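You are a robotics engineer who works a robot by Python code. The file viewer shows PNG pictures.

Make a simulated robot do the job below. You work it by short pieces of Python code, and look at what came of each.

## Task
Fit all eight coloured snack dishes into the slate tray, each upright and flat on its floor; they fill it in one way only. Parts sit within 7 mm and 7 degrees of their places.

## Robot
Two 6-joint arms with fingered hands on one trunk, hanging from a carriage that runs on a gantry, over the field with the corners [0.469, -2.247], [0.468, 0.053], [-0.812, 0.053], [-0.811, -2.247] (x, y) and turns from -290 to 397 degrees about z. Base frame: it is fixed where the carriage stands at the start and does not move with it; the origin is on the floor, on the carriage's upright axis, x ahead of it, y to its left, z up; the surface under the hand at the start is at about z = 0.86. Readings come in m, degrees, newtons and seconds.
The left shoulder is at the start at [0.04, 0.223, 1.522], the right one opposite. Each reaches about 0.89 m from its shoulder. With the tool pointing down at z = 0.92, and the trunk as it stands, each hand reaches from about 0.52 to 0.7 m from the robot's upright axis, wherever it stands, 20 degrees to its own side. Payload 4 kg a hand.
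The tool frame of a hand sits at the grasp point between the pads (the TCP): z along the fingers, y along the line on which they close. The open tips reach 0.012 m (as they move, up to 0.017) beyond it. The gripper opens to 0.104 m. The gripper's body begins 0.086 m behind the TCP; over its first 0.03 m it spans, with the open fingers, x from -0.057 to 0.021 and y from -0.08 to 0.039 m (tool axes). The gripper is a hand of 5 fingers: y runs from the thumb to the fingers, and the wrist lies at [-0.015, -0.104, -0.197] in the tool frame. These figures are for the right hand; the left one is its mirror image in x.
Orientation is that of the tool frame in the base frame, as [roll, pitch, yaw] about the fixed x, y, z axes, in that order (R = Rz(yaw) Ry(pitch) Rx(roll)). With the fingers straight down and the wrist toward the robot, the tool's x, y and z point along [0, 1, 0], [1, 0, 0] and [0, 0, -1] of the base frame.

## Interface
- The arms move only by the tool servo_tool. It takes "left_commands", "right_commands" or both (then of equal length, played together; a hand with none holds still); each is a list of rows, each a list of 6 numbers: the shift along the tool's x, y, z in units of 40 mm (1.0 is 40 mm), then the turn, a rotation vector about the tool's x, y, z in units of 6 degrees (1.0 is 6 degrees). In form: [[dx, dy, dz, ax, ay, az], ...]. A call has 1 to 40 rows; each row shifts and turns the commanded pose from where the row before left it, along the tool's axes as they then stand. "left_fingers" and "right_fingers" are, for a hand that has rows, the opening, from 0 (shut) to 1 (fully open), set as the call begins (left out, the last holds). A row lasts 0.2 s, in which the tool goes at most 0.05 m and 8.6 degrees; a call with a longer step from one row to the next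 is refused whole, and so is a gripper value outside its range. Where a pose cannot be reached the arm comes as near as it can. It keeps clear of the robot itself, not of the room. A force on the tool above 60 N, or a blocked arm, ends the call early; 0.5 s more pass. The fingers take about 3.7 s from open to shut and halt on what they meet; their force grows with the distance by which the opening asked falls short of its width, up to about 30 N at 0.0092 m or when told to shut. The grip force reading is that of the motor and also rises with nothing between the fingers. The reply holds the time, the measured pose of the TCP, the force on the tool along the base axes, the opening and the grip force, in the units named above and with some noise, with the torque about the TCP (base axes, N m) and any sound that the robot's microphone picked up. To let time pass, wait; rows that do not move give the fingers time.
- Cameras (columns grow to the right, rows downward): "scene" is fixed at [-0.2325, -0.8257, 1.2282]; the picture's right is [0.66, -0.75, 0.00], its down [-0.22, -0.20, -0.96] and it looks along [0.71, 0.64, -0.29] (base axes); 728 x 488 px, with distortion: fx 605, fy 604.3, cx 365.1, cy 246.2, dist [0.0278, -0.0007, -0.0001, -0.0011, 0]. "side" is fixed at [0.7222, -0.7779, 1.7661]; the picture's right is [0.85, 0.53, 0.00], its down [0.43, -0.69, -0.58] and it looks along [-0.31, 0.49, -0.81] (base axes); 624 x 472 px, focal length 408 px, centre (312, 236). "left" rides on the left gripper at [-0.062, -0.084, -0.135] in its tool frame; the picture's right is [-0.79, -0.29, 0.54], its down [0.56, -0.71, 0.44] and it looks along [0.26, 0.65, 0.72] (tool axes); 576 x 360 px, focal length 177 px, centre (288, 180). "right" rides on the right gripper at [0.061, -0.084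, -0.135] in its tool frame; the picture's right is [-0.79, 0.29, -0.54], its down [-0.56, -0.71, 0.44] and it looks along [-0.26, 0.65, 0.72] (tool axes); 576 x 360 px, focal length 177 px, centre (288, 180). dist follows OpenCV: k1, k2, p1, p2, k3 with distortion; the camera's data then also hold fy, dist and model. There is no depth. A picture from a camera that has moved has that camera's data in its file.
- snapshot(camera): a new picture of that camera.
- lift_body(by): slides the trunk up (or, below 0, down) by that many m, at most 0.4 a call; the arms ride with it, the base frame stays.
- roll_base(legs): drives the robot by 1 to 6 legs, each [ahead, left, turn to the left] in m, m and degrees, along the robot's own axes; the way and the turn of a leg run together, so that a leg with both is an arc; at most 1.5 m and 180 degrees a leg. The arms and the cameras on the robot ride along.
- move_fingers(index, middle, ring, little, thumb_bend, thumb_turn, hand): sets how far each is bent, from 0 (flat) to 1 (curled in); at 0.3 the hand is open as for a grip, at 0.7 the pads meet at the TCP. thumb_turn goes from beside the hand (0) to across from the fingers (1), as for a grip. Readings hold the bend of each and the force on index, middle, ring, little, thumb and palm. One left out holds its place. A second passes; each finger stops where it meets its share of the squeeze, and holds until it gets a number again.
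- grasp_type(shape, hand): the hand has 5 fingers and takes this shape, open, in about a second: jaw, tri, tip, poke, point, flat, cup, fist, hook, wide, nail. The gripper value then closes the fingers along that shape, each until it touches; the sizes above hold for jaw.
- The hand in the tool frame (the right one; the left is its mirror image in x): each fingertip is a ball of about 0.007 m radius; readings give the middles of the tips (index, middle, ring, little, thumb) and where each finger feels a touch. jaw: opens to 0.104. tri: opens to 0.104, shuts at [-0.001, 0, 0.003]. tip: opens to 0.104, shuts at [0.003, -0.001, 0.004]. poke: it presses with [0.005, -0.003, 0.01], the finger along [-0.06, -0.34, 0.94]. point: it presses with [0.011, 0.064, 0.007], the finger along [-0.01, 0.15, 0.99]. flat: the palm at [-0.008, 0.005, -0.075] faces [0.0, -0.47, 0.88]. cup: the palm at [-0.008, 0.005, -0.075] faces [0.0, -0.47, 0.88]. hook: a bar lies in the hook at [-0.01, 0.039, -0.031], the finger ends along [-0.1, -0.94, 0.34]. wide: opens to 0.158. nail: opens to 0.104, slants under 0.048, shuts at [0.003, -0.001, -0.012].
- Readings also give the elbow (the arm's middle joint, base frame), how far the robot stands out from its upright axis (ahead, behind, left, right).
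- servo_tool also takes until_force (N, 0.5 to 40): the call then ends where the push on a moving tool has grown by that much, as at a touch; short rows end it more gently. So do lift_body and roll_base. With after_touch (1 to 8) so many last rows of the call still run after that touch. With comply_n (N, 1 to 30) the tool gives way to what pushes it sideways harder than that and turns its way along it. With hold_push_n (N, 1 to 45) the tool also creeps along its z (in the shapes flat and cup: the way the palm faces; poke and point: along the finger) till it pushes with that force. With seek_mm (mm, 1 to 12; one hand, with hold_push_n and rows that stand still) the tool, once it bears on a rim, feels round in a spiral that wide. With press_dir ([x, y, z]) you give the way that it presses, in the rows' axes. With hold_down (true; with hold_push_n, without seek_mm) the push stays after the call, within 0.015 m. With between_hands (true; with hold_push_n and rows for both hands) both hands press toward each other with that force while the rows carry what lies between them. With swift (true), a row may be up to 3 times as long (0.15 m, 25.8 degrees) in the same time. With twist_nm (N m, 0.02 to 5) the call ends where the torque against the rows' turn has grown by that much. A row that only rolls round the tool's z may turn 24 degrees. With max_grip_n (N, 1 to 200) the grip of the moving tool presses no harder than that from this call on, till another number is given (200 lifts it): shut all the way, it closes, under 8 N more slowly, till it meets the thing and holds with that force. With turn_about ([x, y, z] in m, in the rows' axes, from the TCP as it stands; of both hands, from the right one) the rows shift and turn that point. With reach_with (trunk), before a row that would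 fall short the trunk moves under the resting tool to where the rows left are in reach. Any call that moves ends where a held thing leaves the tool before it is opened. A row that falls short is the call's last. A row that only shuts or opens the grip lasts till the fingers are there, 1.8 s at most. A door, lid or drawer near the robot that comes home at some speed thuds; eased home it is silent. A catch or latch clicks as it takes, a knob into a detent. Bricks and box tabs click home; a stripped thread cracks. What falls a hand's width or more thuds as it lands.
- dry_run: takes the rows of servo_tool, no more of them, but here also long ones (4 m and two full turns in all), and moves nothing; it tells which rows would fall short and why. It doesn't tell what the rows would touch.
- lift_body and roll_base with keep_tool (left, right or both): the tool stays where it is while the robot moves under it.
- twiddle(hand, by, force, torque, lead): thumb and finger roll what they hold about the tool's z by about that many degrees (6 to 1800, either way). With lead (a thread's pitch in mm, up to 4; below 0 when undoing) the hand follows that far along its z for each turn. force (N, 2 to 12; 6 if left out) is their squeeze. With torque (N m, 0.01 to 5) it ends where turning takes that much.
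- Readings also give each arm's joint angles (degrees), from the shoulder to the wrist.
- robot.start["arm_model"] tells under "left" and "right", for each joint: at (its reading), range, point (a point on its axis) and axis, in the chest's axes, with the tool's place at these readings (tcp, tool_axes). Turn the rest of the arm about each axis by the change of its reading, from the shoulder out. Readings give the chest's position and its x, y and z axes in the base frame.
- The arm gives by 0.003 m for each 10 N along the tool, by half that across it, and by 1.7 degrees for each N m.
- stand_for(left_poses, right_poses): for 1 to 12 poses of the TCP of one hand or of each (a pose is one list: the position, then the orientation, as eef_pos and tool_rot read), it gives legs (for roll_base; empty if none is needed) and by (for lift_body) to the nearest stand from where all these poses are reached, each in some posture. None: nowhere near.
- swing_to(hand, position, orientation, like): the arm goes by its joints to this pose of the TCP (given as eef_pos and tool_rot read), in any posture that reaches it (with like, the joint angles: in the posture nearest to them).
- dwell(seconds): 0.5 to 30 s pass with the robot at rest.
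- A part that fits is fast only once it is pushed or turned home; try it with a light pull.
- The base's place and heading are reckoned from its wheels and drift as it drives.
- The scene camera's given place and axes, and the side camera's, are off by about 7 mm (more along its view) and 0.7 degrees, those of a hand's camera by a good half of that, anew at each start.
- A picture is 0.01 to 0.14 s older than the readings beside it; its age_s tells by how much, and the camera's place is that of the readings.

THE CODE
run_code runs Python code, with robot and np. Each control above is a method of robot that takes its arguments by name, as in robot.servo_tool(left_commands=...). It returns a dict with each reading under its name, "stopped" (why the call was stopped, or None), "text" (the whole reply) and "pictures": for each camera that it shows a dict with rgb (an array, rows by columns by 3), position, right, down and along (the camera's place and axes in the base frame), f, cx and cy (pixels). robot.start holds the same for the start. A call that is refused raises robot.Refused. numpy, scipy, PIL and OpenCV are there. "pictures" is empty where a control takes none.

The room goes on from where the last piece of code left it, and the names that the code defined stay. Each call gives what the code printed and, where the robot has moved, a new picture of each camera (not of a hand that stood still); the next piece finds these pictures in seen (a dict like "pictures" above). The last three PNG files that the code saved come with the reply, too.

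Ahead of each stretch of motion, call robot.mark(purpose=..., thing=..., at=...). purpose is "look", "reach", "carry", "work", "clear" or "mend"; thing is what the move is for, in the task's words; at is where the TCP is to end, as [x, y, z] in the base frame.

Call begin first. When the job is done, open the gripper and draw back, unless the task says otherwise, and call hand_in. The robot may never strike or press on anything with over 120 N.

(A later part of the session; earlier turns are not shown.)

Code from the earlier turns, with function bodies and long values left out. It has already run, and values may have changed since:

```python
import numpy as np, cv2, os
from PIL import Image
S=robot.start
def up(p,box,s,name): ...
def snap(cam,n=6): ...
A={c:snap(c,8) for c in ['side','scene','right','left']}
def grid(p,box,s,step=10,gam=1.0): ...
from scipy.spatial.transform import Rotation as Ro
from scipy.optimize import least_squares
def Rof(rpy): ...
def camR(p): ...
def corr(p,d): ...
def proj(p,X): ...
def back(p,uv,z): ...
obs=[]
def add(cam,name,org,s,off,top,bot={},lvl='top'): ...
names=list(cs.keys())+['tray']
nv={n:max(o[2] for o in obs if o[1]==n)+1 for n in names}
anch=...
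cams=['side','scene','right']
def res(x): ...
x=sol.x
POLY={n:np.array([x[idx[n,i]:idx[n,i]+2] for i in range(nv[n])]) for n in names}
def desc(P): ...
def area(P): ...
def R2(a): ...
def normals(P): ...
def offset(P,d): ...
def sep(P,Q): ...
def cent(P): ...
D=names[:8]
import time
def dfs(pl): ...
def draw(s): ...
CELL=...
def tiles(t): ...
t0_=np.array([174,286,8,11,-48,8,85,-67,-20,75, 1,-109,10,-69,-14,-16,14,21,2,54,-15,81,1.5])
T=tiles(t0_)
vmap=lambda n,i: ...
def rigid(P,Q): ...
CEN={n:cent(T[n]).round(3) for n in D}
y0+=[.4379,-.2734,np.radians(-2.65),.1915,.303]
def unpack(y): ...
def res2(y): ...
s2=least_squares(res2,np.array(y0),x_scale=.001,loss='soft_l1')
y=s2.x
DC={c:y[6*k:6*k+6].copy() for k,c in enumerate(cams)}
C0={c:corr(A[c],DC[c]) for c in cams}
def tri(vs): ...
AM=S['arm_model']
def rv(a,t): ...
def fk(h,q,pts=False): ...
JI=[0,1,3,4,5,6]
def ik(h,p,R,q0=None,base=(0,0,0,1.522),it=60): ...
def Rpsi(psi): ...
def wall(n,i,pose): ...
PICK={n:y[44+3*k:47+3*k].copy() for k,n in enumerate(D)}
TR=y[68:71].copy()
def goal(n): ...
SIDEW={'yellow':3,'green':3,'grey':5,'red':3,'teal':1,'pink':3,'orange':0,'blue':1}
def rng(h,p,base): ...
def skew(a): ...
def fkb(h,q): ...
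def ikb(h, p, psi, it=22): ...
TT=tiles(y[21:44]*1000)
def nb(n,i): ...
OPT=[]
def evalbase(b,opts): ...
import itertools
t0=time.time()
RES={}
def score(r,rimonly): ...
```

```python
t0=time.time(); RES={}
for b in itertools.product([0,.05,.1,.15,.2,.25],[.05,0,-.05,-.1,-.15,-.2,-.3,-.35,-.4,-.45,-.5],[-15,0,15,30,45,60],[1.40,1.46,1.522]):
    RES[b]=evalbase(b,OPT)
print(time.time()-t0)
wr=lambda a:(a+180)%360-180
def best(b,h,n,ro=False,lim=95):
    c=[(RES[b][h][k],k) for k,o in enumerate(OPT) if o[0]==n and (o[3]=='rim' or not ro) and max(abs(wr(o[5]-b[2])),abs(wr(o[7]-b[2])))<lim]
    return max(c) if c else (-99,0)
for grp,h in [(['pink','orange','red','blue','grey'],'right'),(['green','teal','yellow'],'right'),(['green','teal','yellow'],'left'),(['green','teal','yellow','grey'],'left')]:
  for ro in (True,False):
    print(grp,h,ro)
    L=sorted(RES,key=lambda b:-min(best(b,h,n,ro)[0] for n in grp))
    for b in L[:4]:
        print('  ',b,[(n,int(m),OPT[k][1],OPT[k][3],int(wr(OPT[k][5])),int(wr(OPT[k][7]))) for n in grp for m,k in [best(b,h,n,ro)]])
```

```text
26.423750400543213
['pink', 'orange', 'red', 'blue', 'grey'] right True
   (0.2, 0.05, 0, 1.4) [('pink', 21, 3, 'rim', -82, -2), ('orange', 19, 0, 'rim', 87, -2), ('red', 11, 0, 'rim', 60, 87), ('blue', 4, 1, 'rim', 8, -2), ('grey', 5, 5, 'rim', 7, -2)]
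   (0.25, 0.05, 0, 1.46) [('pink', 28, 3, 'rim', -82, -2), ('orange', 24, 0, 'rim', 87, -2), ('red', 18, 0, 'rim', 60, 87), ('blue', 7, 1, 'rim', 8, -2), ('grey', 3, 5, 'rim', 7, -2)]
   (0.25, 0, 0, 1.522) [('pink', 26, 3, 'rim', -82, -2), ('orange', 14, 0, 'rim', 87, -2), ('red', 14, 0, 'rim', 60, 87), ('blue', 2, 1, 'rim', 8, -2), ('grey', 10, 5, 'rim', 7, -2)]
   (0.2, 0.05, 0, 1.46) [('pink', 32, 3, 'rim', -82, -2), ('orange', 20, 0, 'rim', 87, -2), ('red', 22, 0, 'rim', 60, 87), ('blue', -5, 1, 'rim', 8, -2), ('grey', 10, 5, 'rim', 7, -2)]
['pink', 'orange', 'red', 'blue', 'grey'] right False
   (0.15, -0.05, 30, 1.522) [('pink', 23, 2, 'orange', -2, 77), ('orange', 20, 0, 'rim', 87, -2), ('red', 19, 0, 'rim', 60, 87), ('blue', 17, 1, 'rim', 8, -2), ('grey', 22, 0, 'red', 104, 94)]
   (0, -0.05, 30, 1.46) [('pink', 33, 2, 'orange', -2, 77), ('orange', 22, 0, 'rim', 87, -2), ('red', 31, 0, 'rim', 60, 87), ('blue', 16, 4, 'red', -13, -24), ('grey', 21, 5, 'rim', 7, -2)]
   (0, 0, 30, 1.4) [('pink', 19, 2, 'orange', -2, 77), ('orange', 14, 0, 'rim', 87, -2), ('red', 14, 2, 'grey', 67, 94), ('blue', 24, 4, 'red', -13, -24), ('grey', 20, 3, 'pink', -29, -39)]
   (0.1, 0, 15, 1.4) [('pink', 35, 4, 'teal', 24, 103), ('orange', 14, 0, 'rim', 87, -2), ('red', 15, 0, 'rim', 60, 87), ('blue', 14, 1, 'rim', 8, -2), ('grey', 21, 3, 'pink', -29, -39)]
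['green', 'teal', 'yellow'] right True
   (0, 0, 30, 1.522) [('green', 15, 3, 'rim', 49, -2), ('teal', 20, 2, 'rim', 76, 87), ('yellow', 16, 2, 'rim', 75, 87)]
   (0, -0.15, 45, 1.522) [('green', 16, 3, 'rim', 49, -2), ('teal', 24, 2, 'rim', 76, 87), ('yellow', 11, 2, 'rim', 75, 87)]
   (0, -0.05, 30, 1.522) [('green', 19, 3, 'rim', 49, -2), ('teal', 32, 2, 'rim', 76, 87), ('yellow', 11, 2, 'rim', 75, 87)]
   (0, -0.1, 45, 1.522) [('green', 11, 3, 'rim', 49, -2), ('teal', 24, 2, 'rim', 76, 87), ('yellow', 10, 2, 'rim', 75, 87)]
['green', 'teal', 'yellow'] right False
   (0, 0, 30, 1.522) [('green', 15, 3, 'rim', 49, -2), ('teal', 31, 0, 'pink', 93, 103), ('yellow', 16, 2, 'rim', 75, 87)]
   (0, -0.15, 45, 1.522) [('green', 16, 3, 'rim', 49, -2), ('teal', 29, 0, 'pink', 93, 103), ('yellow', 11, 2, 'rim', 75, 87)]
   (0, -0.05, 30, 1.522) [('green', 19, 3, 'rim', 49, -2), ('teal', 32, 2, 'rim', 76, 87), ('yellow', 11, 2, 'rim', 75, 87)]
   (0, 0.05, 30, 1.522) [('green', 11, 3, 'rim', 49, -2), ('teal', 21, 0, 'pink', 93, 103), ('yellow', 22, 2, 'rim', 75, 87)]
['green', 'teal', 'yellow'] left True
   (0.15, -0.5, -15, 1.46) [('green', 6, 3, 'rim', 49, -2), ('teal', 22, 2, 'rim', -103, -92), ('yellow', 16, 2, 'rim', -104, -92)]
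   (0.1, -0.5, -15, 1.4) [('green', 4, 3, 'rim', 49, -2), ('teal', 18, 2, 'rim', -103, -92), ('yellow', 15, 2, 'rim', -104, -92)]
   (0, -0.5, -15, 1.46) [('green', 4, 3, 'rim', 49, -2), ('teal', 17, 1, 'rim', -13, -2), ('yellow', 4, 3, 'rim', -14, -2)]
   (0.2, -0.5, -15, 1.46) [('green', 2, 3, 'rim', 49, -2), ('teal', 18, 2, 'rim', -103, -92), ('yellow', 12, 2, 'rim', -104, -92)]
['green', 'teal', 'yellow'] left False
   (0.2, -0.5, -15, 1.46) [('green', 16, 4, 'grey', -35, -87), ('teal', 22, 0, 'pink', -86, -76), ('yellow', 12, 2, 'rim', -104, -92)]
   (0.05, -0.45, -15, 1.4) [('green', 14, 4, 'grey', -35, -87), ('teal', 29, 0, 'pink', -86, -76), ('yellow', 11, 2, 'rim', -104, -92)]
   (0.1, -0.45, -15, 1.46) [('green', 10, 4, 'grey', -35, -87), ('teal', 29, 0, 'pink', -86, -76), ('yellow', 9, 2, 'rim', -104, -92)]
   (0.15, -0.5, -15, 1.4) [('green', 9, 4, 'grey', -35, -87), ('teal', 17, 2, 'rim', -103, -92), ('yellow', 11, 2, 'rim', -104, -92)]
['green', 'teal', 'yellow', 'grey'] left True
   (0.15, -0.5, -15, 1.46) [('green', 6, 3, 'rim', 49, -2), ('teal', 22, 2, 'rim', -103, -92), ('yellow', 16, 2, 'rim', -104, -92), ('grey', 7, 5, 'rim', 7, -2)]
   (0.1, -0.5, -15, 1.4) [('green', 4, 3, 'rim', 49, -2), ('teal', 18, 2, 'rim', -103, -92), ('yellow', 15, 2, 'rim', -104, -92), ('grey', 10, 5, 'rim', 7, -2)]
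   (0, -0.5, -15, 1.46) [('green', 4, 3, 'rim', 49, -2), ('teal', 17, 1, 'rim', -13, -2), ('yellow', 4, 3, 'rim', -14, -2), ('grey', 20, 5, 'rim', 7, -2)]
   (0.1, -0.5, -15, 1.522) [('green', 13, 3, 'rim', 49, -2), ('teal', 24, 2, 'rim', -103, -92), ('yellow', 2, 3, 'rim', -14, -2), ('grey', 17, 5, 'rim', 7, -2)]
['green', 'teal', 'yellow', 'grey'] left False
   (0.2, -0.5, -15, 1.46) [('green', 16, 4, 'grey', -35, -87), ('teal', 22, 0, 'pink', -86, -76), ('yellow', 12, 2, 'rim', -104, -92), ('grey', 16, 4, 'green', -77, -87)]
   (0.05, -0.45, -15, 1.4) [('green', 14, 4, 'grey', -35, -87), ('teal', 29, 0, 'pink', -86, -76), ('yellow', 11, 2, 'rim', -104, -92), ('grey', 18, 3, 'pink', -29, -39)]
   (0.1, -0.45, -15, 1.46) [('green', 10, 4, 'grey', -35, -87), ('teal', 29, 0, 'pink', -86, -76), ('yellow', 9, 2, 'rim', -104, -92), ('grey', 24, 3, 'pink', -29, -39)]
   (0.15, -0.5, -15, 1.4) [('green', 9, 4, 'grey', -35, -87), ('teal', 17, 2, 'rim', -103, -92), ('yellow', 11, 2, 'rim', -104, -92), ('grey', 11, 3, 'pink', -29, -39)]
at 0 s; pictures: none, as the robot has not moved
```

```python
def evalR(b,opts):
    Rb=Rof([0,0,b[2]]); p=np.array([o[4] for o in opts]+[o[6] for o in opts]); ps=np.array([o[5] for o in opts]+[o[7] for o in opts])-b[2]
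    p=np.r_[p,p+[0,0,.05]];ps=np.r_[ps,ps]
    p=(p-[b[0],b[1],b[3]])@Rb
    return {'right':ikb('right',p,ps)[1].reshape(4,-1).min(0)}
t0=time.time(); RES={}
ZS=[1.40,1.43,1.46,1.49,1.522,1.55]
BS=list(itertools.product([-.06,-.03,0,.03,.06,.09],[.03,0,-.03,-.06,-.09],[22,26,30,34,38]))
for b in BS:
    for z in ZS: RES[b+(z,)]=evalR(b+(z,),OPT)
print(time.time()-t0)
L=sorted(RES,key=lambda b:-min(best(b,'right',n)[0] for n in D))
for b in L[:5]: print('  ',b,[(n,int(m),OPT[k][1],OPT[k][3],int(wr(OPT[k][5])),int(wr(OPT[k][7]))) for n in D for m,k in [best(b,'right',n)]])
def bz(b,n,ro): return max(best(b+(z,),'right',n,ro)+(z,) for z in ZS)
ron=lambda n:n not in('pink','blue')
L=sorted(BS,key=lambda b:-min(bz(b,n,ron(n))[0] for n in D))
for b in L[:6]: print('  ',b,[(n,z,int(m),OPT[k][1],OPT[k][3],int(wr(OPT[k][5])),int(wr(OPT[k][7]))) for n in D for m,k,z in [bz(b,n,ron(n))]])
b=(0,-.03,30)
for k,o in enumerate(OPT):
    m=[int(RES[b+(z,)]['right'][k]) for z in ZS]
    if max(m)>3: print(o[:4],int(wr(o[5])),int(wr(o[7])),m)
```

```text
15.245091438293457
   (0, -0.09, 34, 1.522) [('yellow', 8, 2, 'rim', 75, 87), ('teal', 30, 2, 'rim', 76, 87), ('green', 14, 3, 'rim', 49, -2), ('grey', 22, 5, 'rim', 7, -2), ('pink', 23, 2, 'orange', -2, 77), ('red', 29, 0, 'rim', 60, 87), ('orange', 12, 0, 'rim', 87, -2), ('blue', 6, 4, 'red', -13, -24)]
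   (0, -0.06, 30, 1.49) [('yellow', 6, 2, 'rim', 75, 87), ('teal', 30, 2, 'rim', 76, 87), ('green', 11, 3, 'rim', 49, -2), ('grey', 21, 5, 'rim', 7, -2), ('pink', 29, 2, 'orange', -2, 77), ('red', 28, 0, 'rim', 60, 87), ('orange', 14, 0, 'rim', 87, -2), ('blue', 13, 4, 'red', -13, -24)]
   (-0.03, -0.09, 34, 1.49) [('yellow', 5, 2, 'rim', 75, 87), ('teal', 30, 2, 'rim', 76, 87), ('green', 14, 3, 'rim', 49, -2), ('grey', 24, 5, 'rim', 7, -2), ('pink', 28, 2, 'orange', -2, 77), ('red', 27, 0, 'rim', 60, 87), ('orange', 8, 0, 'rim', 87, -2), ('blue', 7, 4, 'red', -13, -24)]
   (0.03, -0.09, 34, 1.522) [('yellow', 5, 2, 'rim', 75, 87), ('teal', 23, 0, 'pink', 93, 103), ('green', 11, 3, 'rim', 49, -2), ('grey', 18, 5, 'rim', 7, -2), ('pink', 24, 2, 'orange', -2, 77), ('red', 20, 0, 'rim', 60, 87), ('orange', 10, 0, 'rim', 87, -2), ('blue', 10, 4, 'red', -13, -24)]
   (0, -0.09, 38, 1.522) [('yellow', 5, 2, 'rim', 75, 87), ('teal', 29, 0, 'pink', 93, 103), ('green', 10, 3, 'rim', 49, -2), ('grey', 19, 5, 'rim', 7, -2), ('pink', 21, 2, 'orange', -2, 77), ('red', 16, 1, 'blue', -51, -24), ('orange', 6, 0, 'rim', 87, -2), ('blue', 10, 4, 'red', -13, -24)]
   (-0.06, -0.09, 30) [('yellow', 1.55, 12, 2, 'rim', 75, 87), ('teal', 1.43, 32, 2, 'rim', 76, 87), ('green', 1.43, 16, 3, 'rim', 49, -2), ('grey', 1.46, 17, 5, 'rim', 7, -2), ('pink', 1.4, 37, 4, 'teal', 24, 103), ('red', 1.46, 32, 0, 'rim', 60, 87), ('orange', 1.49, 14, 0, 'rim', 87, -2), ('blue', 1.43, 14, 4, 'red', -13, -24)]
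   (-0.06, -0.06, 26) [('yellow', 1.55, 11, 2, 'rim', 75, 87), ('teal', 1.43, 32, 2, 'rim', 76, 87), ('green', 1.43, 18, 3, 'rim', 49, -2), ('grey', 1.43, 17, 5, 'rim', 7, -2), ('pink', 1.4, 36, 2, 'orange', -2, 77), ('red', 1.43, 29, 0, 'rim', 60, 87), ('orange', 1.43, 14, 0, 'rim', 87, -2), ('blue', 1.4, 13, 4, 'red', -13, -24)]
   (-0.06, -0.06, 30) [('yellow', 1.55, 14, 2, 'rim', 75, 87), ('teal', 1.46, 36, 2, 'rim', 76, 87), ('green', 1.46, 15, 3, 'rim', 49, -2), ('grey', 1.46, 19, 5, 'rim', 7, -2), ('pink', 1.4, 36, 2, 'orange', -2, 77), ('red', 1.43, 26, 0, 'rim', 60, 87), ('orange', 1.46, 11, 0, 'rim', 87, -2), ('blue', 1.4, 19, 4, 'red', -13, -24)]
   (-0.06, -0.09, 34) [('yellow', 1.55, 15, 2, 'rim', 75, 87), ('teal', 1.49, 35, 2, 'rim', 76, 87), ('green', 1.46, 15, 3, 'rim', 49, -2), ('grey', 1.46, 21, 5, 'rim', 7, -2), ('pink', 1.43, 36, 2, 'orange', -2, 77), ('red', 1.46, 26, 0, 'rim', 60, 87), ('orange', 1.49, 10, 0, 'rim', 87, -2), ('blue', 1.43, 19, 4, 'red', -13, -24)]
   (-0.03, -0.03, 26) [('yellow', 1.55, 12, 2, 'rim', 75, 87), ('teal', 1.46, 34, 2, 'rim', 76, 87), ('green', 1.49, 16, 3, 'rim', 49, -2), ('grey', 1.46, 20, 5, 'rim', 7, -2), ('pink', 1.43, 37, 2, 'orange', -2, 77), ('red', 1.46, 24, 0, 'rim', 60, 87), ('orange', 1.43, 10, 0, 'rim', 87, -2), ('blue', 1.4, 16, 4, 'red', -13, -24)]
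   (0, -0.09, 34) [('yellow', 1.55, 10, 2, 'rim', 75, 87), ('teal', 1.55, 30, 2, 'rim', 76, 87), ('green', 1.522, 14, 3, 'rim', 49, -2), ('grey', 1.522, 22, 5, 'rim', 7, -2), ('pink', 1.46, 30, 2, 'orange', -2, 77), ('red', 1.522, 29, 0, 'rim', 60, 87), ('orange', 1.522, 12, 0, 'rim', 87, -2), ('blue', 1.49, 12, 4, 'red', -13, -24)]
('yellow', 2, 180, 'rim') 75 87 [-99, -99, -99, 3, 11, 12]
('yellow', 3, 0, 'rim') 165 177 [-99, -99, 0, 5, 0, -99]
('teal', 0, 0, 'pink') 93 103 [-99, 26, 29, 28, 28, 27]
('teal', 0, 180, 'pink') -86 -76 [2, 4, 5, 5, 3, -99]
('teal', 1, 0, 'rim') -13 -2 [-99, -99, 11, 12, 13, 14]
('teal', 2, 0, 'rim') -103 -92 [-99, -99, 0, 4, 9, 11]
('teal', 2, 180, 'rim') 76 87 [-99, -99, 20, 31, 30, 17]
('teal', 4, 0, 'green') 154 164 [-99, -99, -99, 0, 6, 11]
('teal', 4, 180, 'green') -25 -15 [-99, -99, -99, 0, 3, 4]
('green', 3, 180, 'rim') 49 -2 [-99, -99, 2, 7, 11, 10]
('grey', 3, 0, 'pink') -29 -39 [16, 8, -15, -99, -99, -99]
('grey', 5, 180, 'rim') 7 -2 [7, 13, 15, 17, 20, 9]
('pink', 0, 180, 'green') -56 23 [-99, -99, 3, 13, 13, 11]
('pink', 1, 0, 'grey') 60 140 [28, 24, 23, 13, -99, -99]
('pink', 2, 0, 'orange') -2 77 [-99, 14, 29, 26, 21, 7]
('pink', 3, 0, 'rim') -82 -2 [18, 23, 25, 13, -10, -99]
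('pink', 4, 180, 'teal') 24 103 [-99, 16, 20, 22, 22, 21]
('red', 0, 0, 'rim') 60 87 [-99, -99, 14, 22, -99, -99]
('red', 0, 180, 'rim') -119 -92 [-99, 2, 5, 9, 10, 8]
('red', 1, 0, 'blue') -51 -24 [-99, -99, 17, 18, 19, 20]
('red', 2, 0, 'grey') -112 -85 [-99, 5, 9, 13, 16, 16]
('red', 2, 180, 'grey') 67 94 [-99, -99, 10, -4, -99, -99]
('red', 3, 180, 'rim') -29 -2 [-99, -99, -99, 6, 16, 17]
('orange', 0, 0, 'rim') 87 -2 [-99, -99, 7, -99, -99, -99]
('blue', 4, 180, 'red') -13 -24 [17, 18, 18, 1, -99, -99]
at 0 s; pictures: none, as the robot has not moved
```

```python
from scipy.special import erf
from scipy.ndimage import map_coordinates
def ring(P,d,z): 
    Q=offset(P,d) if d else P
    return np.c_[Q,np.full(len(P),z)]
def dishV(P,g): # g: height, wall, floor, chamfer
    return np.vstack([ring(P,-g[3],0),ring(P,0,g[3]),ring(P,0,g[0]),ring(P,-g[1],g[0]),ring(P,-g[1],g[2])])
def dishT(k):
    F=[];E=[]
    for i in range(k):
        j=(i+1)%k
        for r,fid in enumerate([1+i,1+i,0,10+i]): F.append((fid,[r*k+i,r*k+j,(r+1)*k+j,(r+1)*k+i]))
        for r in range(5): E.append((r*k+i,r*k+j,[.6,.6,1,1,.25][r]))
        E+=[(k+i,2*k+i,1),(3*k+i,4*k+i,.7)]
    F.append((20,list(range(4*k,5*k)))); return F,E
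def trayV(g): # W,H,shoulder,top,wall,chamfer,floor
    P=np.array([[-1,1],[1,1],[1,-1],[-1,-1]])*g[:2]/2
    return np.vstack([ring(P,0,0),ring(P,0,g[2]),ring(P,-g[5],g[3]),ring(P,-g[4]+g[5],g[3]),ring(P,-g[4],g[2]),ring(P,-g[4],g[6])])
def trayT():
    F=[];E=[];k=4
    for i in range(4):
        j=(i+1)%4
        for r in range(5): F.append((1+i,[r*k+i,r*k+j,(r+1)*k+j,(r+1)*k+i]))
        for r in range(6): E.append((r*k+i,r*k+j,[.7,1,1,.6,.6,.6][r]))
        E.append((i,k+i,1))
    F.append((20,[20,21,22,23])); return F,E
TOP={n:dishT(len(CELL[n])) for n in D}; TOP['tray']=trayT()
M={'til':y[21:44].copy(),'dg':np.array([.030,.003,.003,.0015]),'tg':np.array([.1911,.3027,.0175,.020,.008,.0025,.006]),'zt':np.array([.8592])}
for n in D: M[n]=np.r_[PICK[n],0,0,0]   # x,y,yaw,dz,tiltx,tilty
M['tray']=np.r_[TR,0,0,0]
for c in cams: M['c_'+c]=DC[c].copy()
_tc={}
def localV(M):
    key=M['til'].tobytes()+M['dg'].tobytes()+M['tg'].tobytes()
    if key not in _tc:
        if len(_tc)>200:_tc.clear()
        T=tiles(M['til']*1000); L={n:dishV(T[n]-CEN[n],M['dg']) for n in D}; L['tray']=trayV(M['tg']); _tc[key]=L
    return _tc[key]
def poseRt(M,n):
    q=M[n]; return Ro.from_rotvec([q[4],q[5],0]).as_matrix()@Ro.from_rotvec([0,0,q[2]]).as_matrix(),np.array([q[0],q[1],M['zt'][0]+q[3]])
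def world(M):
    L=localV(M); W={}
    for n in L: R,t=poseRt(M,n); W[n]=L[n]@R.T+t
    return W
def camof(M,p):
    q=corr(p,M['c_'+p['cam']])
    if p['cam']=='right':
        if p.get('base'):
            b=M[p['base']]; R=Ro.from_rotvec([0,0,b[2]]).as_matrix(); o=np.array([.44,-.27,0])
            q['position']=R@(q['position']-o)+o+[b[0],b[1],0]
            for k in('right','down','along'): q[k]=R@q[k]
        if p.get('own') in M: q=corr(q,M[p['own']])
    return q
def cast(C,W,uv):
    N=len(uv); dep=np.full(N,9.); ids=np.full(N,-1); d=back(C,uv,C['position'][2]-1)-C['position']; d/=(d@C['along'])[:,None]
    for k,n in enumerate(names):
        V=W[n]
        if ((V-C['position'])@C['along']).min()<.005 and n!='tray': continue
        Vc=V-C['position']
        if n!='tray':
            U=proj(C,V); sel=np.nonzero(((uv>=U.min(0)-1)&(uv<=U.max(0)+1)).all(1))[0]
        else: sel=np.arange(N)
        if not len(sel): continue
        ds=d[sel]
        for fid,f in TOP[n][0]:
            Q=Vc[f]; s=ds@np.cross(Q,np.roll(Q,-1,0)).T; ins=(s>=0).all(1)|(s<=0).all(1)
            if not ins.any(): continue
            nn=np.cross(Q[1]-Q[0],Q[-1]-Q[0]); j=sel[ins]; z=(Q[0]@nn)/(d[j]@nn); ok=(z<dep[j])&(z>0)
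            dep[j[ok]]=z[ok]; ids[j[ok]]=100*k+fid
    return ids,dep
def measure(M,p,objs,rng=2.,seg=7):
    C=camof(M,p); W=world(M); Hh,Ww=p['rgb'].shape[:2]; cand=[]
    for n in objs:
        V=W[n]
        for a,b,w in TOP[n][1]:
            za,zb=(V[[a,b]]-C['position'])@C['along']
            if max(za,zb)<.03: continue
            fs=np.linspace(0,1,201); X=V[a]+fs[:,None]*(V[b]-V[a]); ok=(X-C['position'])@C['along']>.03
            U=proj(C,X[ok]); fs=fs[ok]; ok=(U[:,0]>6)&(U[:,0]<Ww-6)&(U[:,1]>6)&(U[:,1]<Hh-6)
            if ok.sum()<3: continue
            U=U[ok];fs=fs[ok]; s=np.linalg.norm(U-U[0],axis=1); L=s[-1]
            if L<6: continue
            m=max(1,int((L-3)/seg)); t=(U[-1]-U[0])/L
            for i in range(m):
                f=np.interp(1.5+(i+.5)*(L-3)/m,s,fs); X=V[a]+f*(V[b]-V[a])
                cand.append((n,a,b,f,w,proj(C,X)[0],t,(L-3)/m,(X-C['position'])@C['along']))
    if not cand: return []
    U=np.array([c[5] for c in cand]); Tn=np.array([c[6] for c in cand]); Nn=np.c_[-Tn[:,1],Tn[:,0]]; Z=np.array([c[8] for c in cand])
    i1,d1=cast(C,W,U+.04*Nn); i2,d2=cast(C,W,U-.04*Nn); vis=(i1!=i2)&(np.minimum(d1,d2)>Z-.0015)
    if 'mask' in p: vis&=p['mask'][U[:,1].astype(int),U[:,0].astype(int)]==0
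    k=np.nonzero(vis)[0]
    if not len(k): return []
    win=2.5+rng; so=np.arange(-win-.9,win+1,.2); so=so-so[np.argmin(np.abs(so))]+.1
    ids,dep=cast(C,W,(U[k,None]+so[None,:,None]*Nn[k,None]).reshape(-1,2)); ids=ids.reshape(len(k),-1); dep=dep.reshape(len(k),-1)
    Y=cv2.cvtColor(p['rgb'],cv2.COLOR_RGB2YCrCb).astype(float); sp=np.arange(-win,win+.01,.5); sh=np.arange(-rng,rng+.01,.1); out=[]
    for r,j in enumerate(k):
        n,a,b,f,w,u,t,L,z=cand[j]; nn=Nn[j]
        pts=u+sp[:,None,None]*nn+np.linspace(-L/2,L/2,7)[None,:,None]*t-.5
        pr=np.stack([map_coordinates(Y[...,c],[pts[...,1],pts[...,0]],order=1,mode='nearest').mean(1) for c in range(3)],1)
        bi=np.nonzero(ids[r,1:]!=ids[r,:-1])[0]
        if not len(bi): continue
        bp=so[bi]+.1; own=np.where(dep[r,bi]<dep[r,bi+1],ids[r,bi],ids[r,bi+1])//100==names.index(n)
        xx=sp[None,:,None]-bp[None,None,:]-sh[:,None,None]*own; cost=0
        for sg,ch in((.65,[0]),(1.1,[1,2])):
            B=np.concatenate([.5*erf(xx/sg/1.414),np.ones((len(sh),len(sp),1))],2); reg=np.diag([.004]*len(bp)+[0])
            co=np.linalg.solve(B.transpose(0,2,1)@B+reg,B.transpose(0,2,1)@pr[:,ch]); cost=cost+((B@co-pr[:,ch])**2).sum((1,2))+.004*(co[:,:-1]**2).sum((1,2))
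        i=np.argmin(cost); pw=np.exp(-(cost-cost[i])/(2*(cost[i]/4+25))); pw/=pw.sum(); mu=(pw*sh).sum(); sd=np.sqrt((pw*(sh-mu)**2).sum())
        if i in(0,len(sh)-1) or sd>.4*rng: continue
        mult=max(1,(own&(np.abs(bp)<3)).sum())
        out.append((n,a,b,f,u+mu*nn,nn,w/np.hypot(sd,.2)/np.sqrt(mult),mu))
    return out
PRI={'c_side':(np.zeros(6),np.r_[.004,.004,.007,[.008]*3]),'c_scene':(np.zeros(6),np.r_[.004,.004,.007,[.008]*3]),'c_right':(np.zeros(6),np.r_[.0025,.0025,.004,[.0045]*3]),
 'dg':(M['dg'].copy(),np.array([.001,.0003,.001,.0005])),'tg':(M['tg'].copy(),np.array([.003,.003,.001,.001,.002,.0007,.002])),'zt':(np.array([.86]),np.array([.003]))}
def fit(M,views,free,objs,rngs=(2.5,1.5,1.2),extra=None,pri={},verb=True):
    M={k:v.copy() for k,v in M.items()}; PR={**PRI,**pri}
    fr=[(k,list(range(len(M[k]))) if i is None else list(i)) for k,i in free.items()]
    def put(v):
        Q=dict(M);o=0
        for k,i in fr: Q[k]=M[k].copy(); Q[k][i]=v[o:o+len(i)]; o+=len(i)
        return Q
    def sub(Q,p): return {**Q,**{n:Q[k] for n,k in p.get('alias',{}).items()}}
    for rg in rngs:
        ms=[]
        for p in views:
            m=measure(sub(M,p),p,[o for o in objs if o not in p.get('skip',())],rg); g={}
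            for n in objs:
                mm=[e for e in m if e[0]==n]
                if mm: g[n]=[np.array([e[i] for e in mm]) for i in range(1,7)]
            ms.append(g)
        v0=np.concatenate([M[k][i] for k,i in fr])
        def f(v,rep=False):
            Q=put(v); W0=world(Q); r=[]
            for p,g in zip(views,ms):
                C=camof(Q,p); W=world(sub(Q,p)) if p.get('alias') else W0; rp={}
                for n,(a,b,fq,u,nn,w) in g.items():
                    X=W[n][a]+fq[:,None]*(W[n][b]-W[n][a]); e=((proj(C,X)-u)*nn).sum(1); r.append(e*w); rp[n]=(len(e),round(float(np.median(np.abs(e))),2))
                if rep: print(' ',p['cam'],rp)
            r=np.concatenate(r); r=[np.sign(r)*np.sqrt(2*np.log1p(r*r/2))*.7]
            for k,i in fr:
                if k in PR: r.append(((Q[k]-PR[k][0])/PR[k][1])[i])
            r.append((v-v0)/.1)
            if extra: r.append(extra(Q))
            return np.concatenate(r)
        s=least_squares(f,v0,x_scale=.001,max_nfev=12); M=put(s.x)
    if verb: f(s.x,True)
    sd=np.sqrt(np.diag(np.linalg.inv(s.jac.T@s.jac))); o=0; fit.sd={}
    for k,i in fr: fit.sd[k]=sd[o:o+len(i)]; o+=len(i)
    return M
def over(M,p,box,s,objs=None,gam=.7):
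    C=camof(M,p); W=world(M); im=grid(p,box,s,step=20,gam=gam)
    for n in objs or names:
        V=W[n]; X=np.vstack([V[a]+np.linspace(0,1,max(3,int(np.linalg.norm(V[b]-V[a])/.002)))[:,None]*(V[b]-V[a]) for a,b,w in TOP[n][1]])
        z=(X-C['position'])@C['along']; X=X[z>.02]; z=z[z>.02]
        if not len(z): continue
        U=proj(C,X); ids,d=cast(C,W,U)
        for u in (U[d>z-.002]-box[:2])*s:
            if 0<=u[0]<im.shape[1] and 0<=u[1]<im.shape[0]: cv2.circle(im,(int(u[0]),int(u[1])),1,(0,255,0) if n!='green' else (255,0,255),-1)
    return im
def ex0(Q): return np.concatenate([(proj(camof(Q,A[c]),X)[0]-uv)/.8 for c,X,uv in anch])
mk=np.zeros((360,576),np.uint8); cv2.fillPoly(mk,[np.array([(280,165),(340,112),(576,125),(576,360),(500,360),(380,240),(335,278),(305,280),(270,310),(243,300),(258,250),(282,225),(298,205),(298,185)])],1); A['right']['mask']=mk
t0=time.time()
free={**{n:[0,1,2] for n in names},'til':None,'dg':None,'tg':None,'zt':None,'c_side':None,'c_scene':None,'c_right':None}
M1=fit(M,[A[c] for c in cams],free,names,extra=ex0); print(time.time()-t0)
for k in free: print(k,M1[k]*1000,fit.sd[k]*1000)
Image.fromarray(over(M1,A['scene'],(200,215,640,445),4)).save('a.png')
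Image.fromarray(over(M1,A['right'],(0,0,350,300),4)).save('b.png')
```

```text
side {'yellow': (22, 0.12), 'teal': (25, 0.13), 'green': (23, 0.15), 'grey': (28, 0.16), 'pink': (20, 0.14), 'red': (23, 0.31), 'orange': (37, 0.1), 'blue': (20, 0.15), 'tray': (27, 0.24)}
  scene {'yellow': (34, 0.2), 'teal': (29, 0.22), 'green': (15, 0.13), 'grey': (22, 0.12), 'pink': (39, 0.11), 'red': (51, 0.1), 'orange': (64, 0.06), 'blue': (38, 0.14), 'tray': (85, 0.1)}
  right {'yellow': (5, 0.27), 'teal': (52, 0.07), 'green': (18, 0.09), 'grey': (20, 0.11), 'pink': (24, 0.07), 'red': (11, 0.14), 'orange': (12, 0.18), 'blue': (3, 0.02), 'tray': (92, 0.11)}
8.470331907272339
yellow [ 444.6095  112.0434 -273.8497    0.        0.        0.    ] [ 2.6539  4.007  12.8379]
teal [ 496.2376  -28.0687 -236.8634    0.        0.        0.    ] [1.674  3.8639 8.5707]
green [658.7989  84.6927 855.2212   0.       0.       0.    ] [ 2.3216  3.3514 17.9715]
grey [ 736.5742 -176.9194  128.3365    0.        0.        0.    ] [ 2.4786  1.975  16.9234]
pink [  642.4279  -356.1131 -1435.8539     0.         0.         0.    ] [ 1.8869  1.6417 14.0293]
red [ 497.6304 -506.3476 -511.0939    0.        0.        0.    ] [1.3627 3.0335 9.007 ]
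orange [ 371.563  -614.9816 1537.0543    0.        0.        0.    ] [1.6409 1.535  6.547 ]
blue [ 731.7347 -494.3474  142.0772    0.        0.        0.    ] [ 1.9953  3.1223 12.3696]
tray [ 436.6863 -273.1886  -49.1287    0.        0.        0.    ] [1.1938 1.1569 3.1238]
til [ 175.3113  288.8126    8.1188    9.6797  -46.4281    7.612    89.1298  -70.3938  -23.029    72.0417    1.645  -110.8117    9.6306  -70.1272  -16.1636
  -16.2222   12.134    20.0686    0.5276   53.0511  -16.6389   80.8374    2.2524] [3.7224 7.4376 0.6883 0.8593 1.7319 0.7958 2.4353 1.8936 1.063  1.7472 0.7116 2.5831 0.645  2.116  0.9465 0.9271 0.6837 0.8121 0.4617 1.6275 0.723  2.168
 0.9113]
dg [31.2502  2.9629  3.5953  1.3492] [0.2577 0.1115 0.6883 0.377 ]
tg [189.8745 304.5816  17.1489  20.6785   8.8962   2.337    9.6242] [0.9691 1.3913 0.7004 0.4509 0.8236 0.6671 0.5627]
zt [858.811] [1.1018]
c_side [ 2.3693 -4.9248  4.0199  3.5093 -2.3877 10.6583] [2.6724 2.0246 3.5277 1.9456 3.0621 2.6734]
c_scene [ 2.549  -5.7345  2.5158  9.7708 -1.9031 11.426 ] [2.0762 0.793  3.0849 0.8126 2.7689 1.0557]
c_right [-1.6863  2.204   4.9244 -2.1255 -1.0546  0.2152] [0.939  1.2122 1.1534 2.096  2.264  2.2005]
at 0 s; pictures: a.png, b.png
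```

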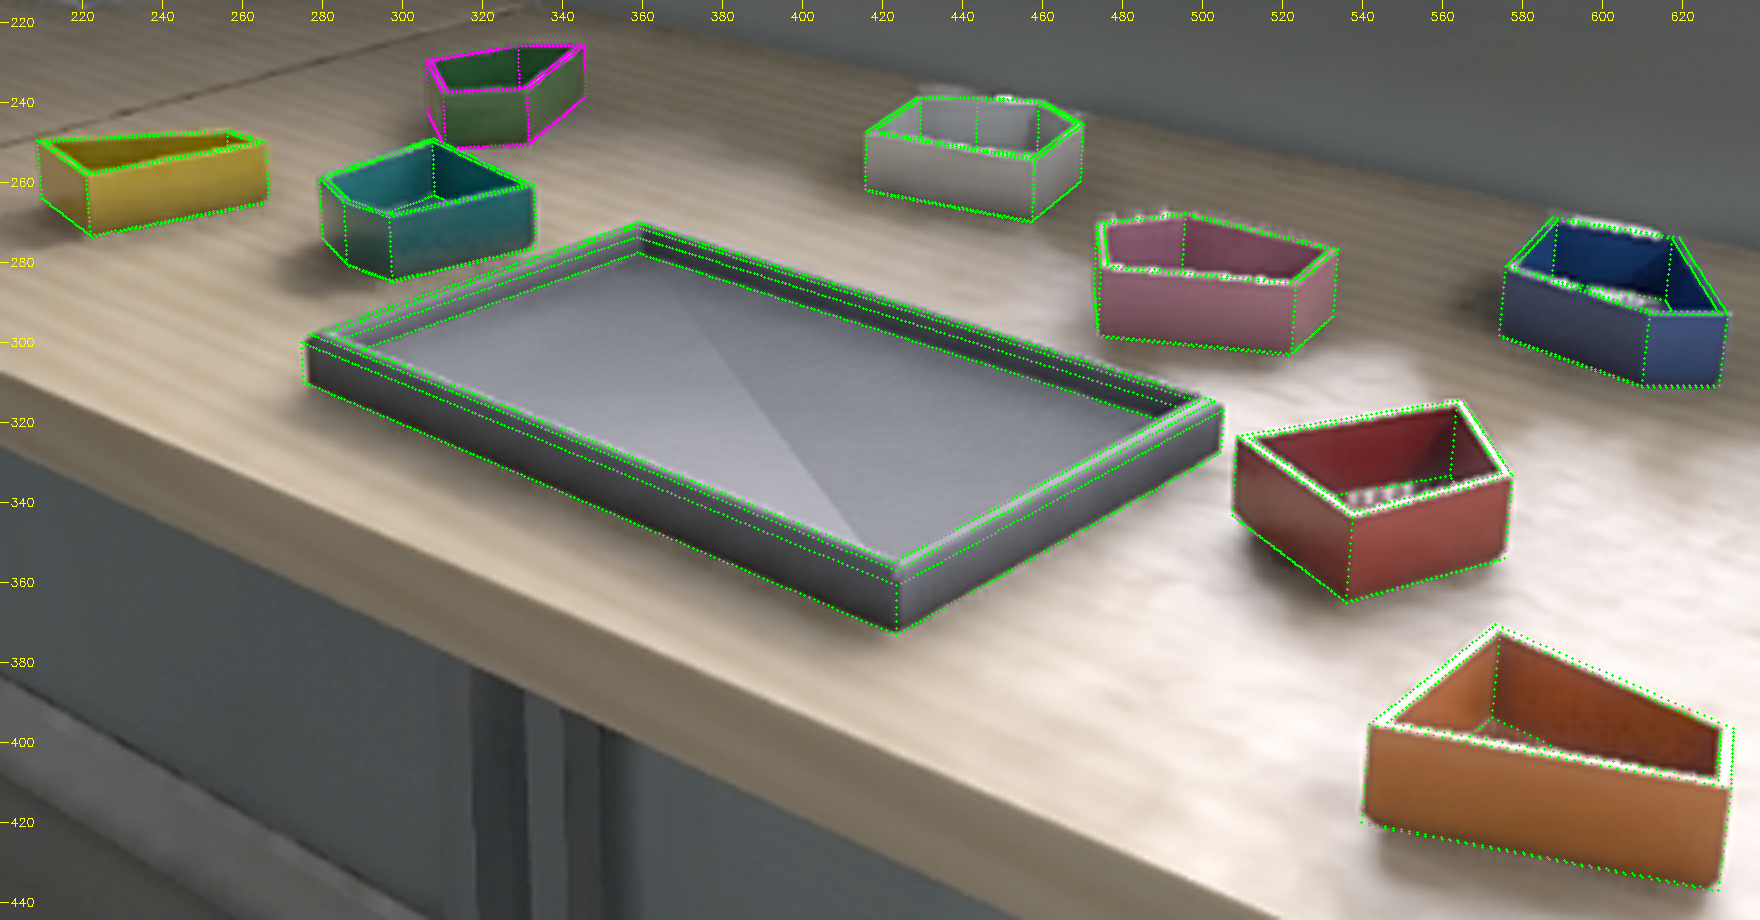

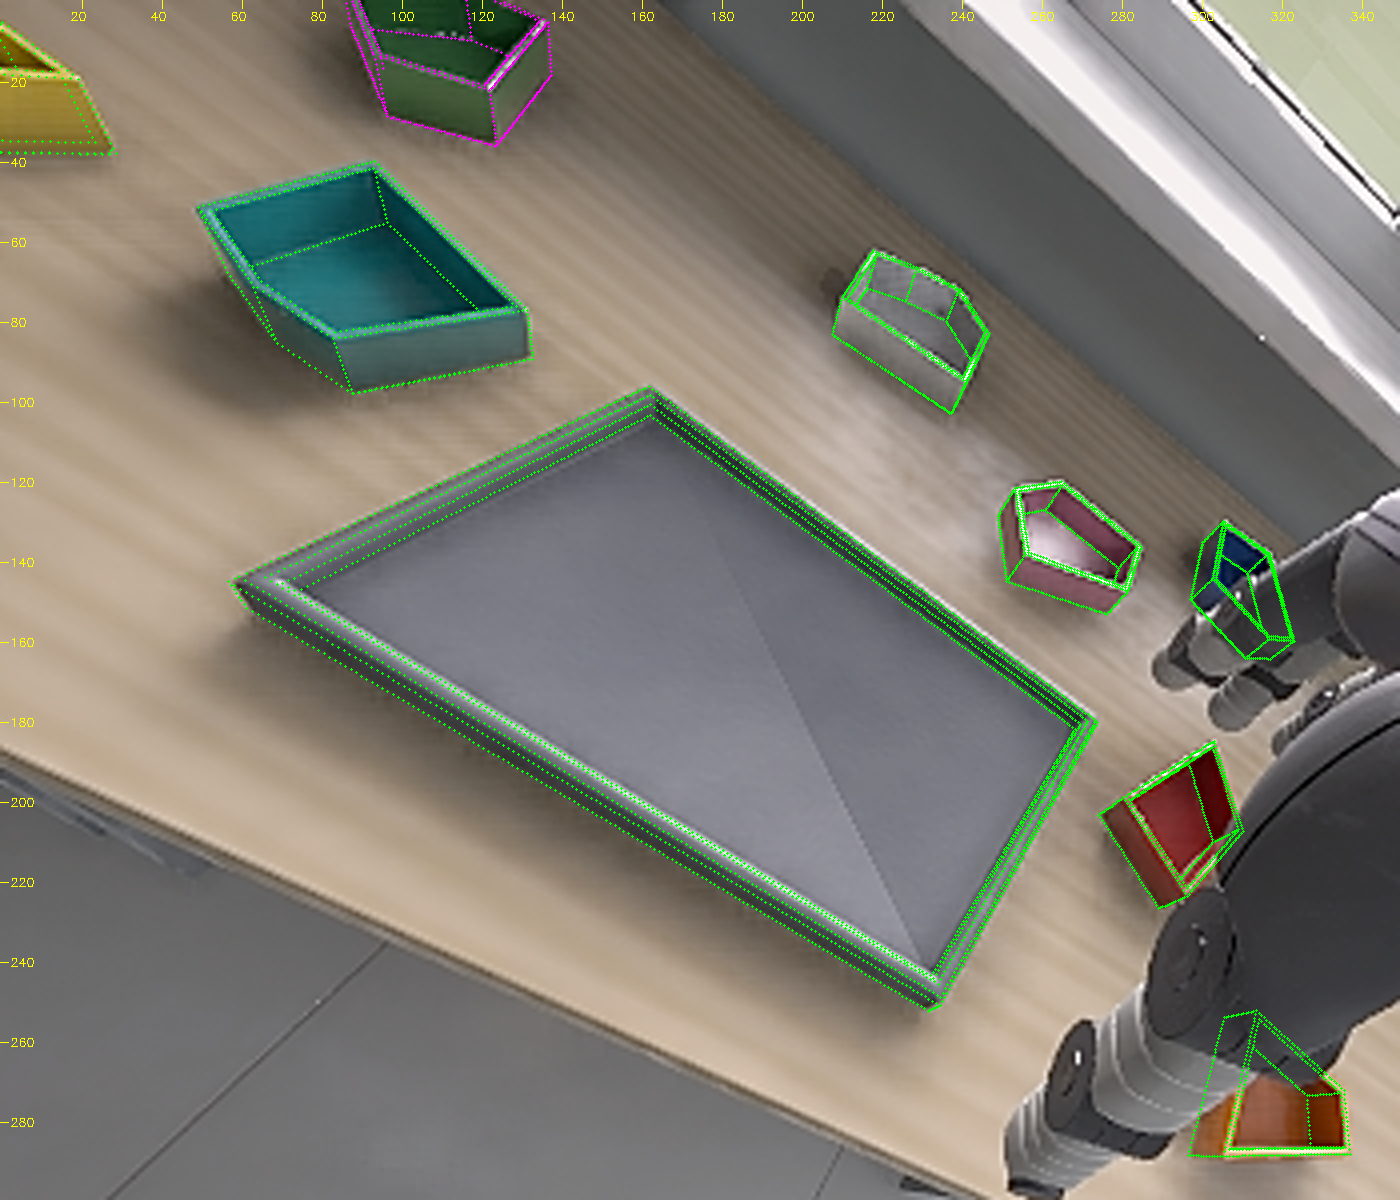

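```python
M=M1
for n in D: PICK[n]=M[n][:3].copy()
GR={'blue':(4,180),'red':(0,0),'orange':(0,0),'grey':(5,180),'pink':(4,180),'green':(3,180),'teal':(2,180),'yellow':(2,180)}
def goal(n,M_=None):
    t=(M_ or M)['tray']; return np.r_[R2(t[2])@CEN[n]+t[:2],t[2]]
def grasp(n,pose,gr=None):
    i,fl=gr or GR[n]; P=offset(tiles(M['til']*1000)[n]-CEN[n],-.0015); a,b=P[i],P[(i+1)%len(P)]; L=np.linalg.norm(b-a); u=(b-a)/L
    s=np.clip((cent(P)-a)@u,min(.023,L/2),max(L-.023,L/2)); nn=normals(P)[0][i]
    return R2(pose[2])@(a+s*u)+pose[:2],wr(np.degrees(np.arctan2(nn[1],nn[0])+pose[2])+fl),(s,L,(cent(P)-a)@u,(a-cent(P))@nn)
PP=[];PS=[]
for n in GR:
    a=grasp(n,PICK[n]); b=grasp(n,goal(n)); print(n,a[0],round(a[1]),b[0],round(b[1]),np.round(a[2],3))
    PP+=[[*a[0],.885],[*a[0],.945],[*b[0],.89],[*b[0],.95]]; PS+=[a[1]]*2+[b[1]]*2
PP=np.array(PP);PS=np.array(PS)
def ikb(h,p,psi,it=26,q0=(0,25,0,70,20,-55,0.)):
    N=len(p); lo,hi=np.array(AM[h]['range']).T.copy(); hi=hi.copy(); hi[5]=-1
    psi=(psi+180)%360-180
    q=np.tile(np.array(q0,float),(N,1)); p0=fkb(h,q[:1]); ps0=np.degrees(np.arctan2(p0[1][0,1,1],p0[1][0,0,1])); p0=p0[0]
    def Rm(a):
        a=np.radians(a); c,s=np.cos(a),np.sin(a); o=0*a; return np.stack([np.c_[-s,c,o],np.c_[c,s,o],np.c_[o,o,o-1]],2)
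    wv=np.array([-.015,-.104,-.197]); w0=p0+Rm(np.array([ps0]))@wv; w1=p+Rm(psi)@wv
    for k in range(it):
        f=min(1,(k+1)/12); R=Rm(ps0+(psi-ps0)*f); pt=w0+(w1-w0)*f-R@wv
        pp,RR,P,Z=fkb(h,q); e=np.c_[pt-pp,.15*np.cross(RR,R,axis=1).sum(2)]
        if k==it-1: break
        J=np.concatenate([np.cross(Z,pp[:,None]-P),.3*Z],2)
        d=np.linalg.solve(J@J.transpose(0,2,1)+1e-4*np.eye(6),J@e[...,None])[...,0]
        d*=np.minimum(1,.5/np.abs(d).max(1))[:,None]; q[:,JI]+=np.degrees(d); q=np.clip(q,lo,hi)
    mg=np.minimum(q-lo,hi-q); mg[:,3]=np.minimum(mg[:,3],q[:,3]-20); mg[:,5]=np.minimum(mg[:,5],-q[:,5]-5)
    mg=mg[:,JI].min(1); mg[(np.linalg.norm(e,axis=1)>1e-3)|((RR*R).sum((1,2))<2.9)]=-99
    return q,mg,P
BS=list(itertools.product([-.09,-.06,-.03,0,.03],[0,-.03,-.06,-.09,-.12],[22,26,30,34,38])); ZS=[1.40,1.43,1.46,1.49,1.52,1.55]
E={}
for b in BS:
    p=np.vstack([(PP-[b[0],b[1],z])@Rof([0,0,b[2]]) for z in ZS]); E[b]=ikb('right',p,np.tile(PS,len(ZS))-b[2])[1].reshape(len(ZS),8,4).min(2)
def sc(b):
    e=E[b]; return max((min(e[i,:k].min(),e[j,k:].min()),ZS[i],ZS[j],k) for k in range(1,8) for i in range(6) for j in range(6))
for b in sorted(BS,key=lambda b:-sc(b)[0])[:6]: print(b,sc(b)); print(E[b].round())
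```

```text
blue [ 0.6951 -0.4846] -14 [ 0.4457 -0.1547] -25 [0.041 0.064 0.041 0.037]
red [ 0.5104 -0.4807] 61 [ 0.3972 -0.1304] 87 [0.037 0.088 0.037 0.029]
orange [ 0.3716 -0.5831] 88 [ 0.5226 -0.2334] -3 [0.04  0.071 0.04  0.032]
grey [ 0.6952 -0.1835] 7 [ 0.3543 -0.2404] -3 [0.048 0.088 0.048 0.04 ]
pink [ 0.6113 -0.3691] 25 [ 0.4817 -0.3301] 104 [0.038 0.076 0.038 0.034]
green [0.622  0.0558] 49 [ 0.3506 -0.3162] -3 [0.021 0.042 0.01  0.046]
teal [ 0.4871 -0.0667] 76 [ 0.4779 -0.416 ] 87 [0.036 0.073 0.036 0.039]
yellow [0.4372 0.0875] 74 [ 0.3824 -0.4113] 87 [0.051 0.087 0.051 0.024]
(0, -0.09, 34) (np.float64(8.452380626886168), 1.52, 1.55, 7)
[[  8. -99. -99.   5. -99.   0. -99. -99.]
 [  9. -99. -99.  11.  16.   4. -99. -99.]
 [ 11. -99. -99.  17.  21.   8. -99. -99.]
 [ 12.   3. -99.  21.  22.  11.  19. -99.]
 [ 13.  23.  12.  22.  21.  14.  27.   7.]
 [-99.  25. -99.  17.  19.   6.  31.   8.]]
(-0.03, 0, 22) (np.float64(8.30068454424201), 1.4, 1.49, 5)
[[ 14.  19.  15.   9.  31. -99.  28. -99.]
 [-99.  23. -99.  14.  30.   5.  31. -99.]
 [-99.  17. -99.  20.  30.  13.  34.   7.]
 [-99. -99. -99.  15.  30.  17.  25.   8.]
 [-99. -99. -99. -99.  19. -99. -99.   9.]
 [-99. -99. -99. -99. -99. -99. -99.  11.]]
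(0, -0.06, 30) (np.float64(8.129185833699013), 1.49, 1.55, 7)
[[  9. -99. -99.   5. -99. -99. -99. -99.]
 [ 11. -99. -99.  11.  22.   3. -99. -99.]
 [ 12. -99. -99.  17.  25.   7.  17. -99.]
 [ 13.  23.  11.  21.  25.  11.  28. -99.]
 [-99.  29. -99.  23.  24.  14.  31.   7.]
 [-99.   4. -99.  12.  22.   5.  31.   8.]]
(-0.03, -0.06, 26) (np.float64(7.785920148386005), 1.46, 1.55, 7)
[[  9. -99. -99.   8.  38.   9.  12. -99.]
 [ 11.  22. -99.  14.  36.  14.  30. -99.]
 [  9.  27.  15.  19.  34.  17.  30. -99.]
 [-99.  32.  10.  20.  32.  14.  29.   5.]
 [-99.  14. -99.  -3.  29. -99.  29.   6.]
 [-99. -99. -99. -99.  23. -99.  16.   8.]]
(-0.03, -0.03, 22) (np.float64(7.507108144984992), 1.43, 1.55, 7)
[[ 10.  19. -99.   9.  31.   8.  25. -99.]
 [  8.  24.  20.  14.  30.  15.  29. -99.]
 [-99.  28.   4.  20.  30.  17.  30.   3.]
 [-99.  15. -99.  13.  30.  12.  29.   5.]
 [-99. -99. -99. -99.  27. -99.  20.   6.]
 [-99. -99. -99. -99. -99. -99. -99.   8.]]
(-0.03, -0.12, 38) (np.float64(7.3772707990993), 1.49, 1.52, 1)
[[ 12. -99. -99.   7. -99.   5. -99. -99.]
 [ 13. -99. -99.  13.  17.   9. -99. -99.]
 [ 14. -99. -99.  19.  21.  11. -99. -99.]
 [ 15.   0. -99.  22.  22.  14.  19. -99.]
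 [  4.  21.   8.  22.  20.   8.  28.   7.]
 [-99.  24. -99.  -0.  18. -99.  33.  12.]]
at 0 s; pictures: none, as the robot has not moved
```

```python
BS=list(itertools.product([-.12,-.06,0,.05,.1,.15],[.04,0,-.05,-.1,-.15,-.2],[15,22,30,38,45,55])); ZS=[1.40,1.43,1.46,1.49,1.522,1.55]
E={}
for b in BS:
    p=np.vstack([(PP-[b[0],b[1],z])@Rof([0,0,b[2]]) for z in ZS]); E[b]=ikb('right',p,np.tile(PS,len(ZS))-b[2])[1].reshape(len(ZS),8,4).min(2)
for sl in (slice(0,5),slice(0,4),slice(5,8)):
    L=sorted([(E[b][i,sl].min(),b,z,i) for b in BS for i,z in enumerate(ZS)],reverse=True)
    for m,b,z,i in L[:4]+[l for l in L if l[2]==1.522][:3]: print(b,z,E[b][i].round())
    print()
def row(p0,R0,p1,R1): return [*(R0.T@(p1-p0)/.04),*(np.degrees(Ro.from_matrix(R0.T@R1).as_rotvec())/6)]
p0=np.array(S['right_eef_pos']);R0=Rof(S['right_tool_rot'])
r=robot.dry_run(right_commands=[row(p0,R0,np.array([.4,-.3,.95]),Rpsi(20))]); print(r)
```

```text
(0, 0, 22) 1.43 [ 14.  19.  16.  12.  35. -99.  31. -99.]
(0, -0.05, 30) 1.49 [ 15.  22.  12.  20.  25.   9.  28. -99.]
(0, -0.15, 38) 1.55 [ 10.  20.  12.  15.  18. -99.  27.   7.]
(0.05, 0, 22) 1.46 [ 10.  17.  15.  13.  27.   0.  25. -99.]
(0, -0.1, 30) 1.522 [ 9. 30. 19. 17. 26. 10. 26.  3.]
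(0, -0.1, 38) 1.522 [15.  8.  6. 21. 16. 11. 20.  1.]
(0.05, -0.05, 22) 1.522 [  5.  29.  16.  18.  29.  11.  22. -99.]

(0, 0, 22) 1.43 [ 14.  19.  16.  12.  35. -99.  31. -99.]
(0, -0.05, 30) 1.49 [ 15.  22.  12.  20.  25.   9.  28. -99.]
(0, -0.15, 38) 1.55 [ 10.  20.  12.  15.  18. -99.  27.   7.]
(0.05, 0, 22) 1.46 [ 10.  17.  15.  13.  27.   0.  25. -99.]
(0, -0.1, 30) 1.522 [ 9. 30. 19. 17. 26. 10. 26.  3.]
(0, -0.1, 38) 1.522 [15.  8.  6. 21. 16. 11. 20.  1.]
(0.05, -0.05, 22) 1.522 [  5.  29.  16.  18.  29.  11.  22. -99.]

(-0.06, -0.05, 38) 1.522 [-99. -99. -99.   9.  20.  11.  19.  11.]
(-0.06, 0, 22) 1.46 [-99. -99. -99.   9.  26.  16.  24.  10.]
(0, -0.1, 38) 1.55 [-99.  22. -99.  21.  15.  14.  28.  10.]
(0, -0.05, 30) 1.55 [-99. -99. -99.  13.  22.  10.  30.   9.]
(-0.06, -0.05, 38) 1.522 [-99. -99. -99.   9.  20.  11.  19.  11.]
(0, -0.05, 30) 1.522 [-99.  24. -99.  22.  23.  13.  33.   8.]
(0, 0, 30) 1.522 [-99. -99. -99.  17.  22.   7.  25.  13.]

{'stopped': None, 'text': 'every row is in reach\nright fingertips at the last pose, as now bent (base frame): [[0.451, -0.27, 0.947], [0.459, -0.289, 0.946], [0.466, -0.309, 0.95], [0.47, -0.333, 0.968], [0.344, -0.32, 0.948]]', 'every row is in reach': '', 'right fingertips at the last pose, as now bent (base frame)': [[0.451, -0.27, 0.947], [0.459, -0.289, 0.946], [0.466, -0.309, 0.95], [0.47, -0.333, 0.968], [0.344, -0.32, 0.948]], 'pictures': {}}
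at 0 s; pictures: scene, side
```

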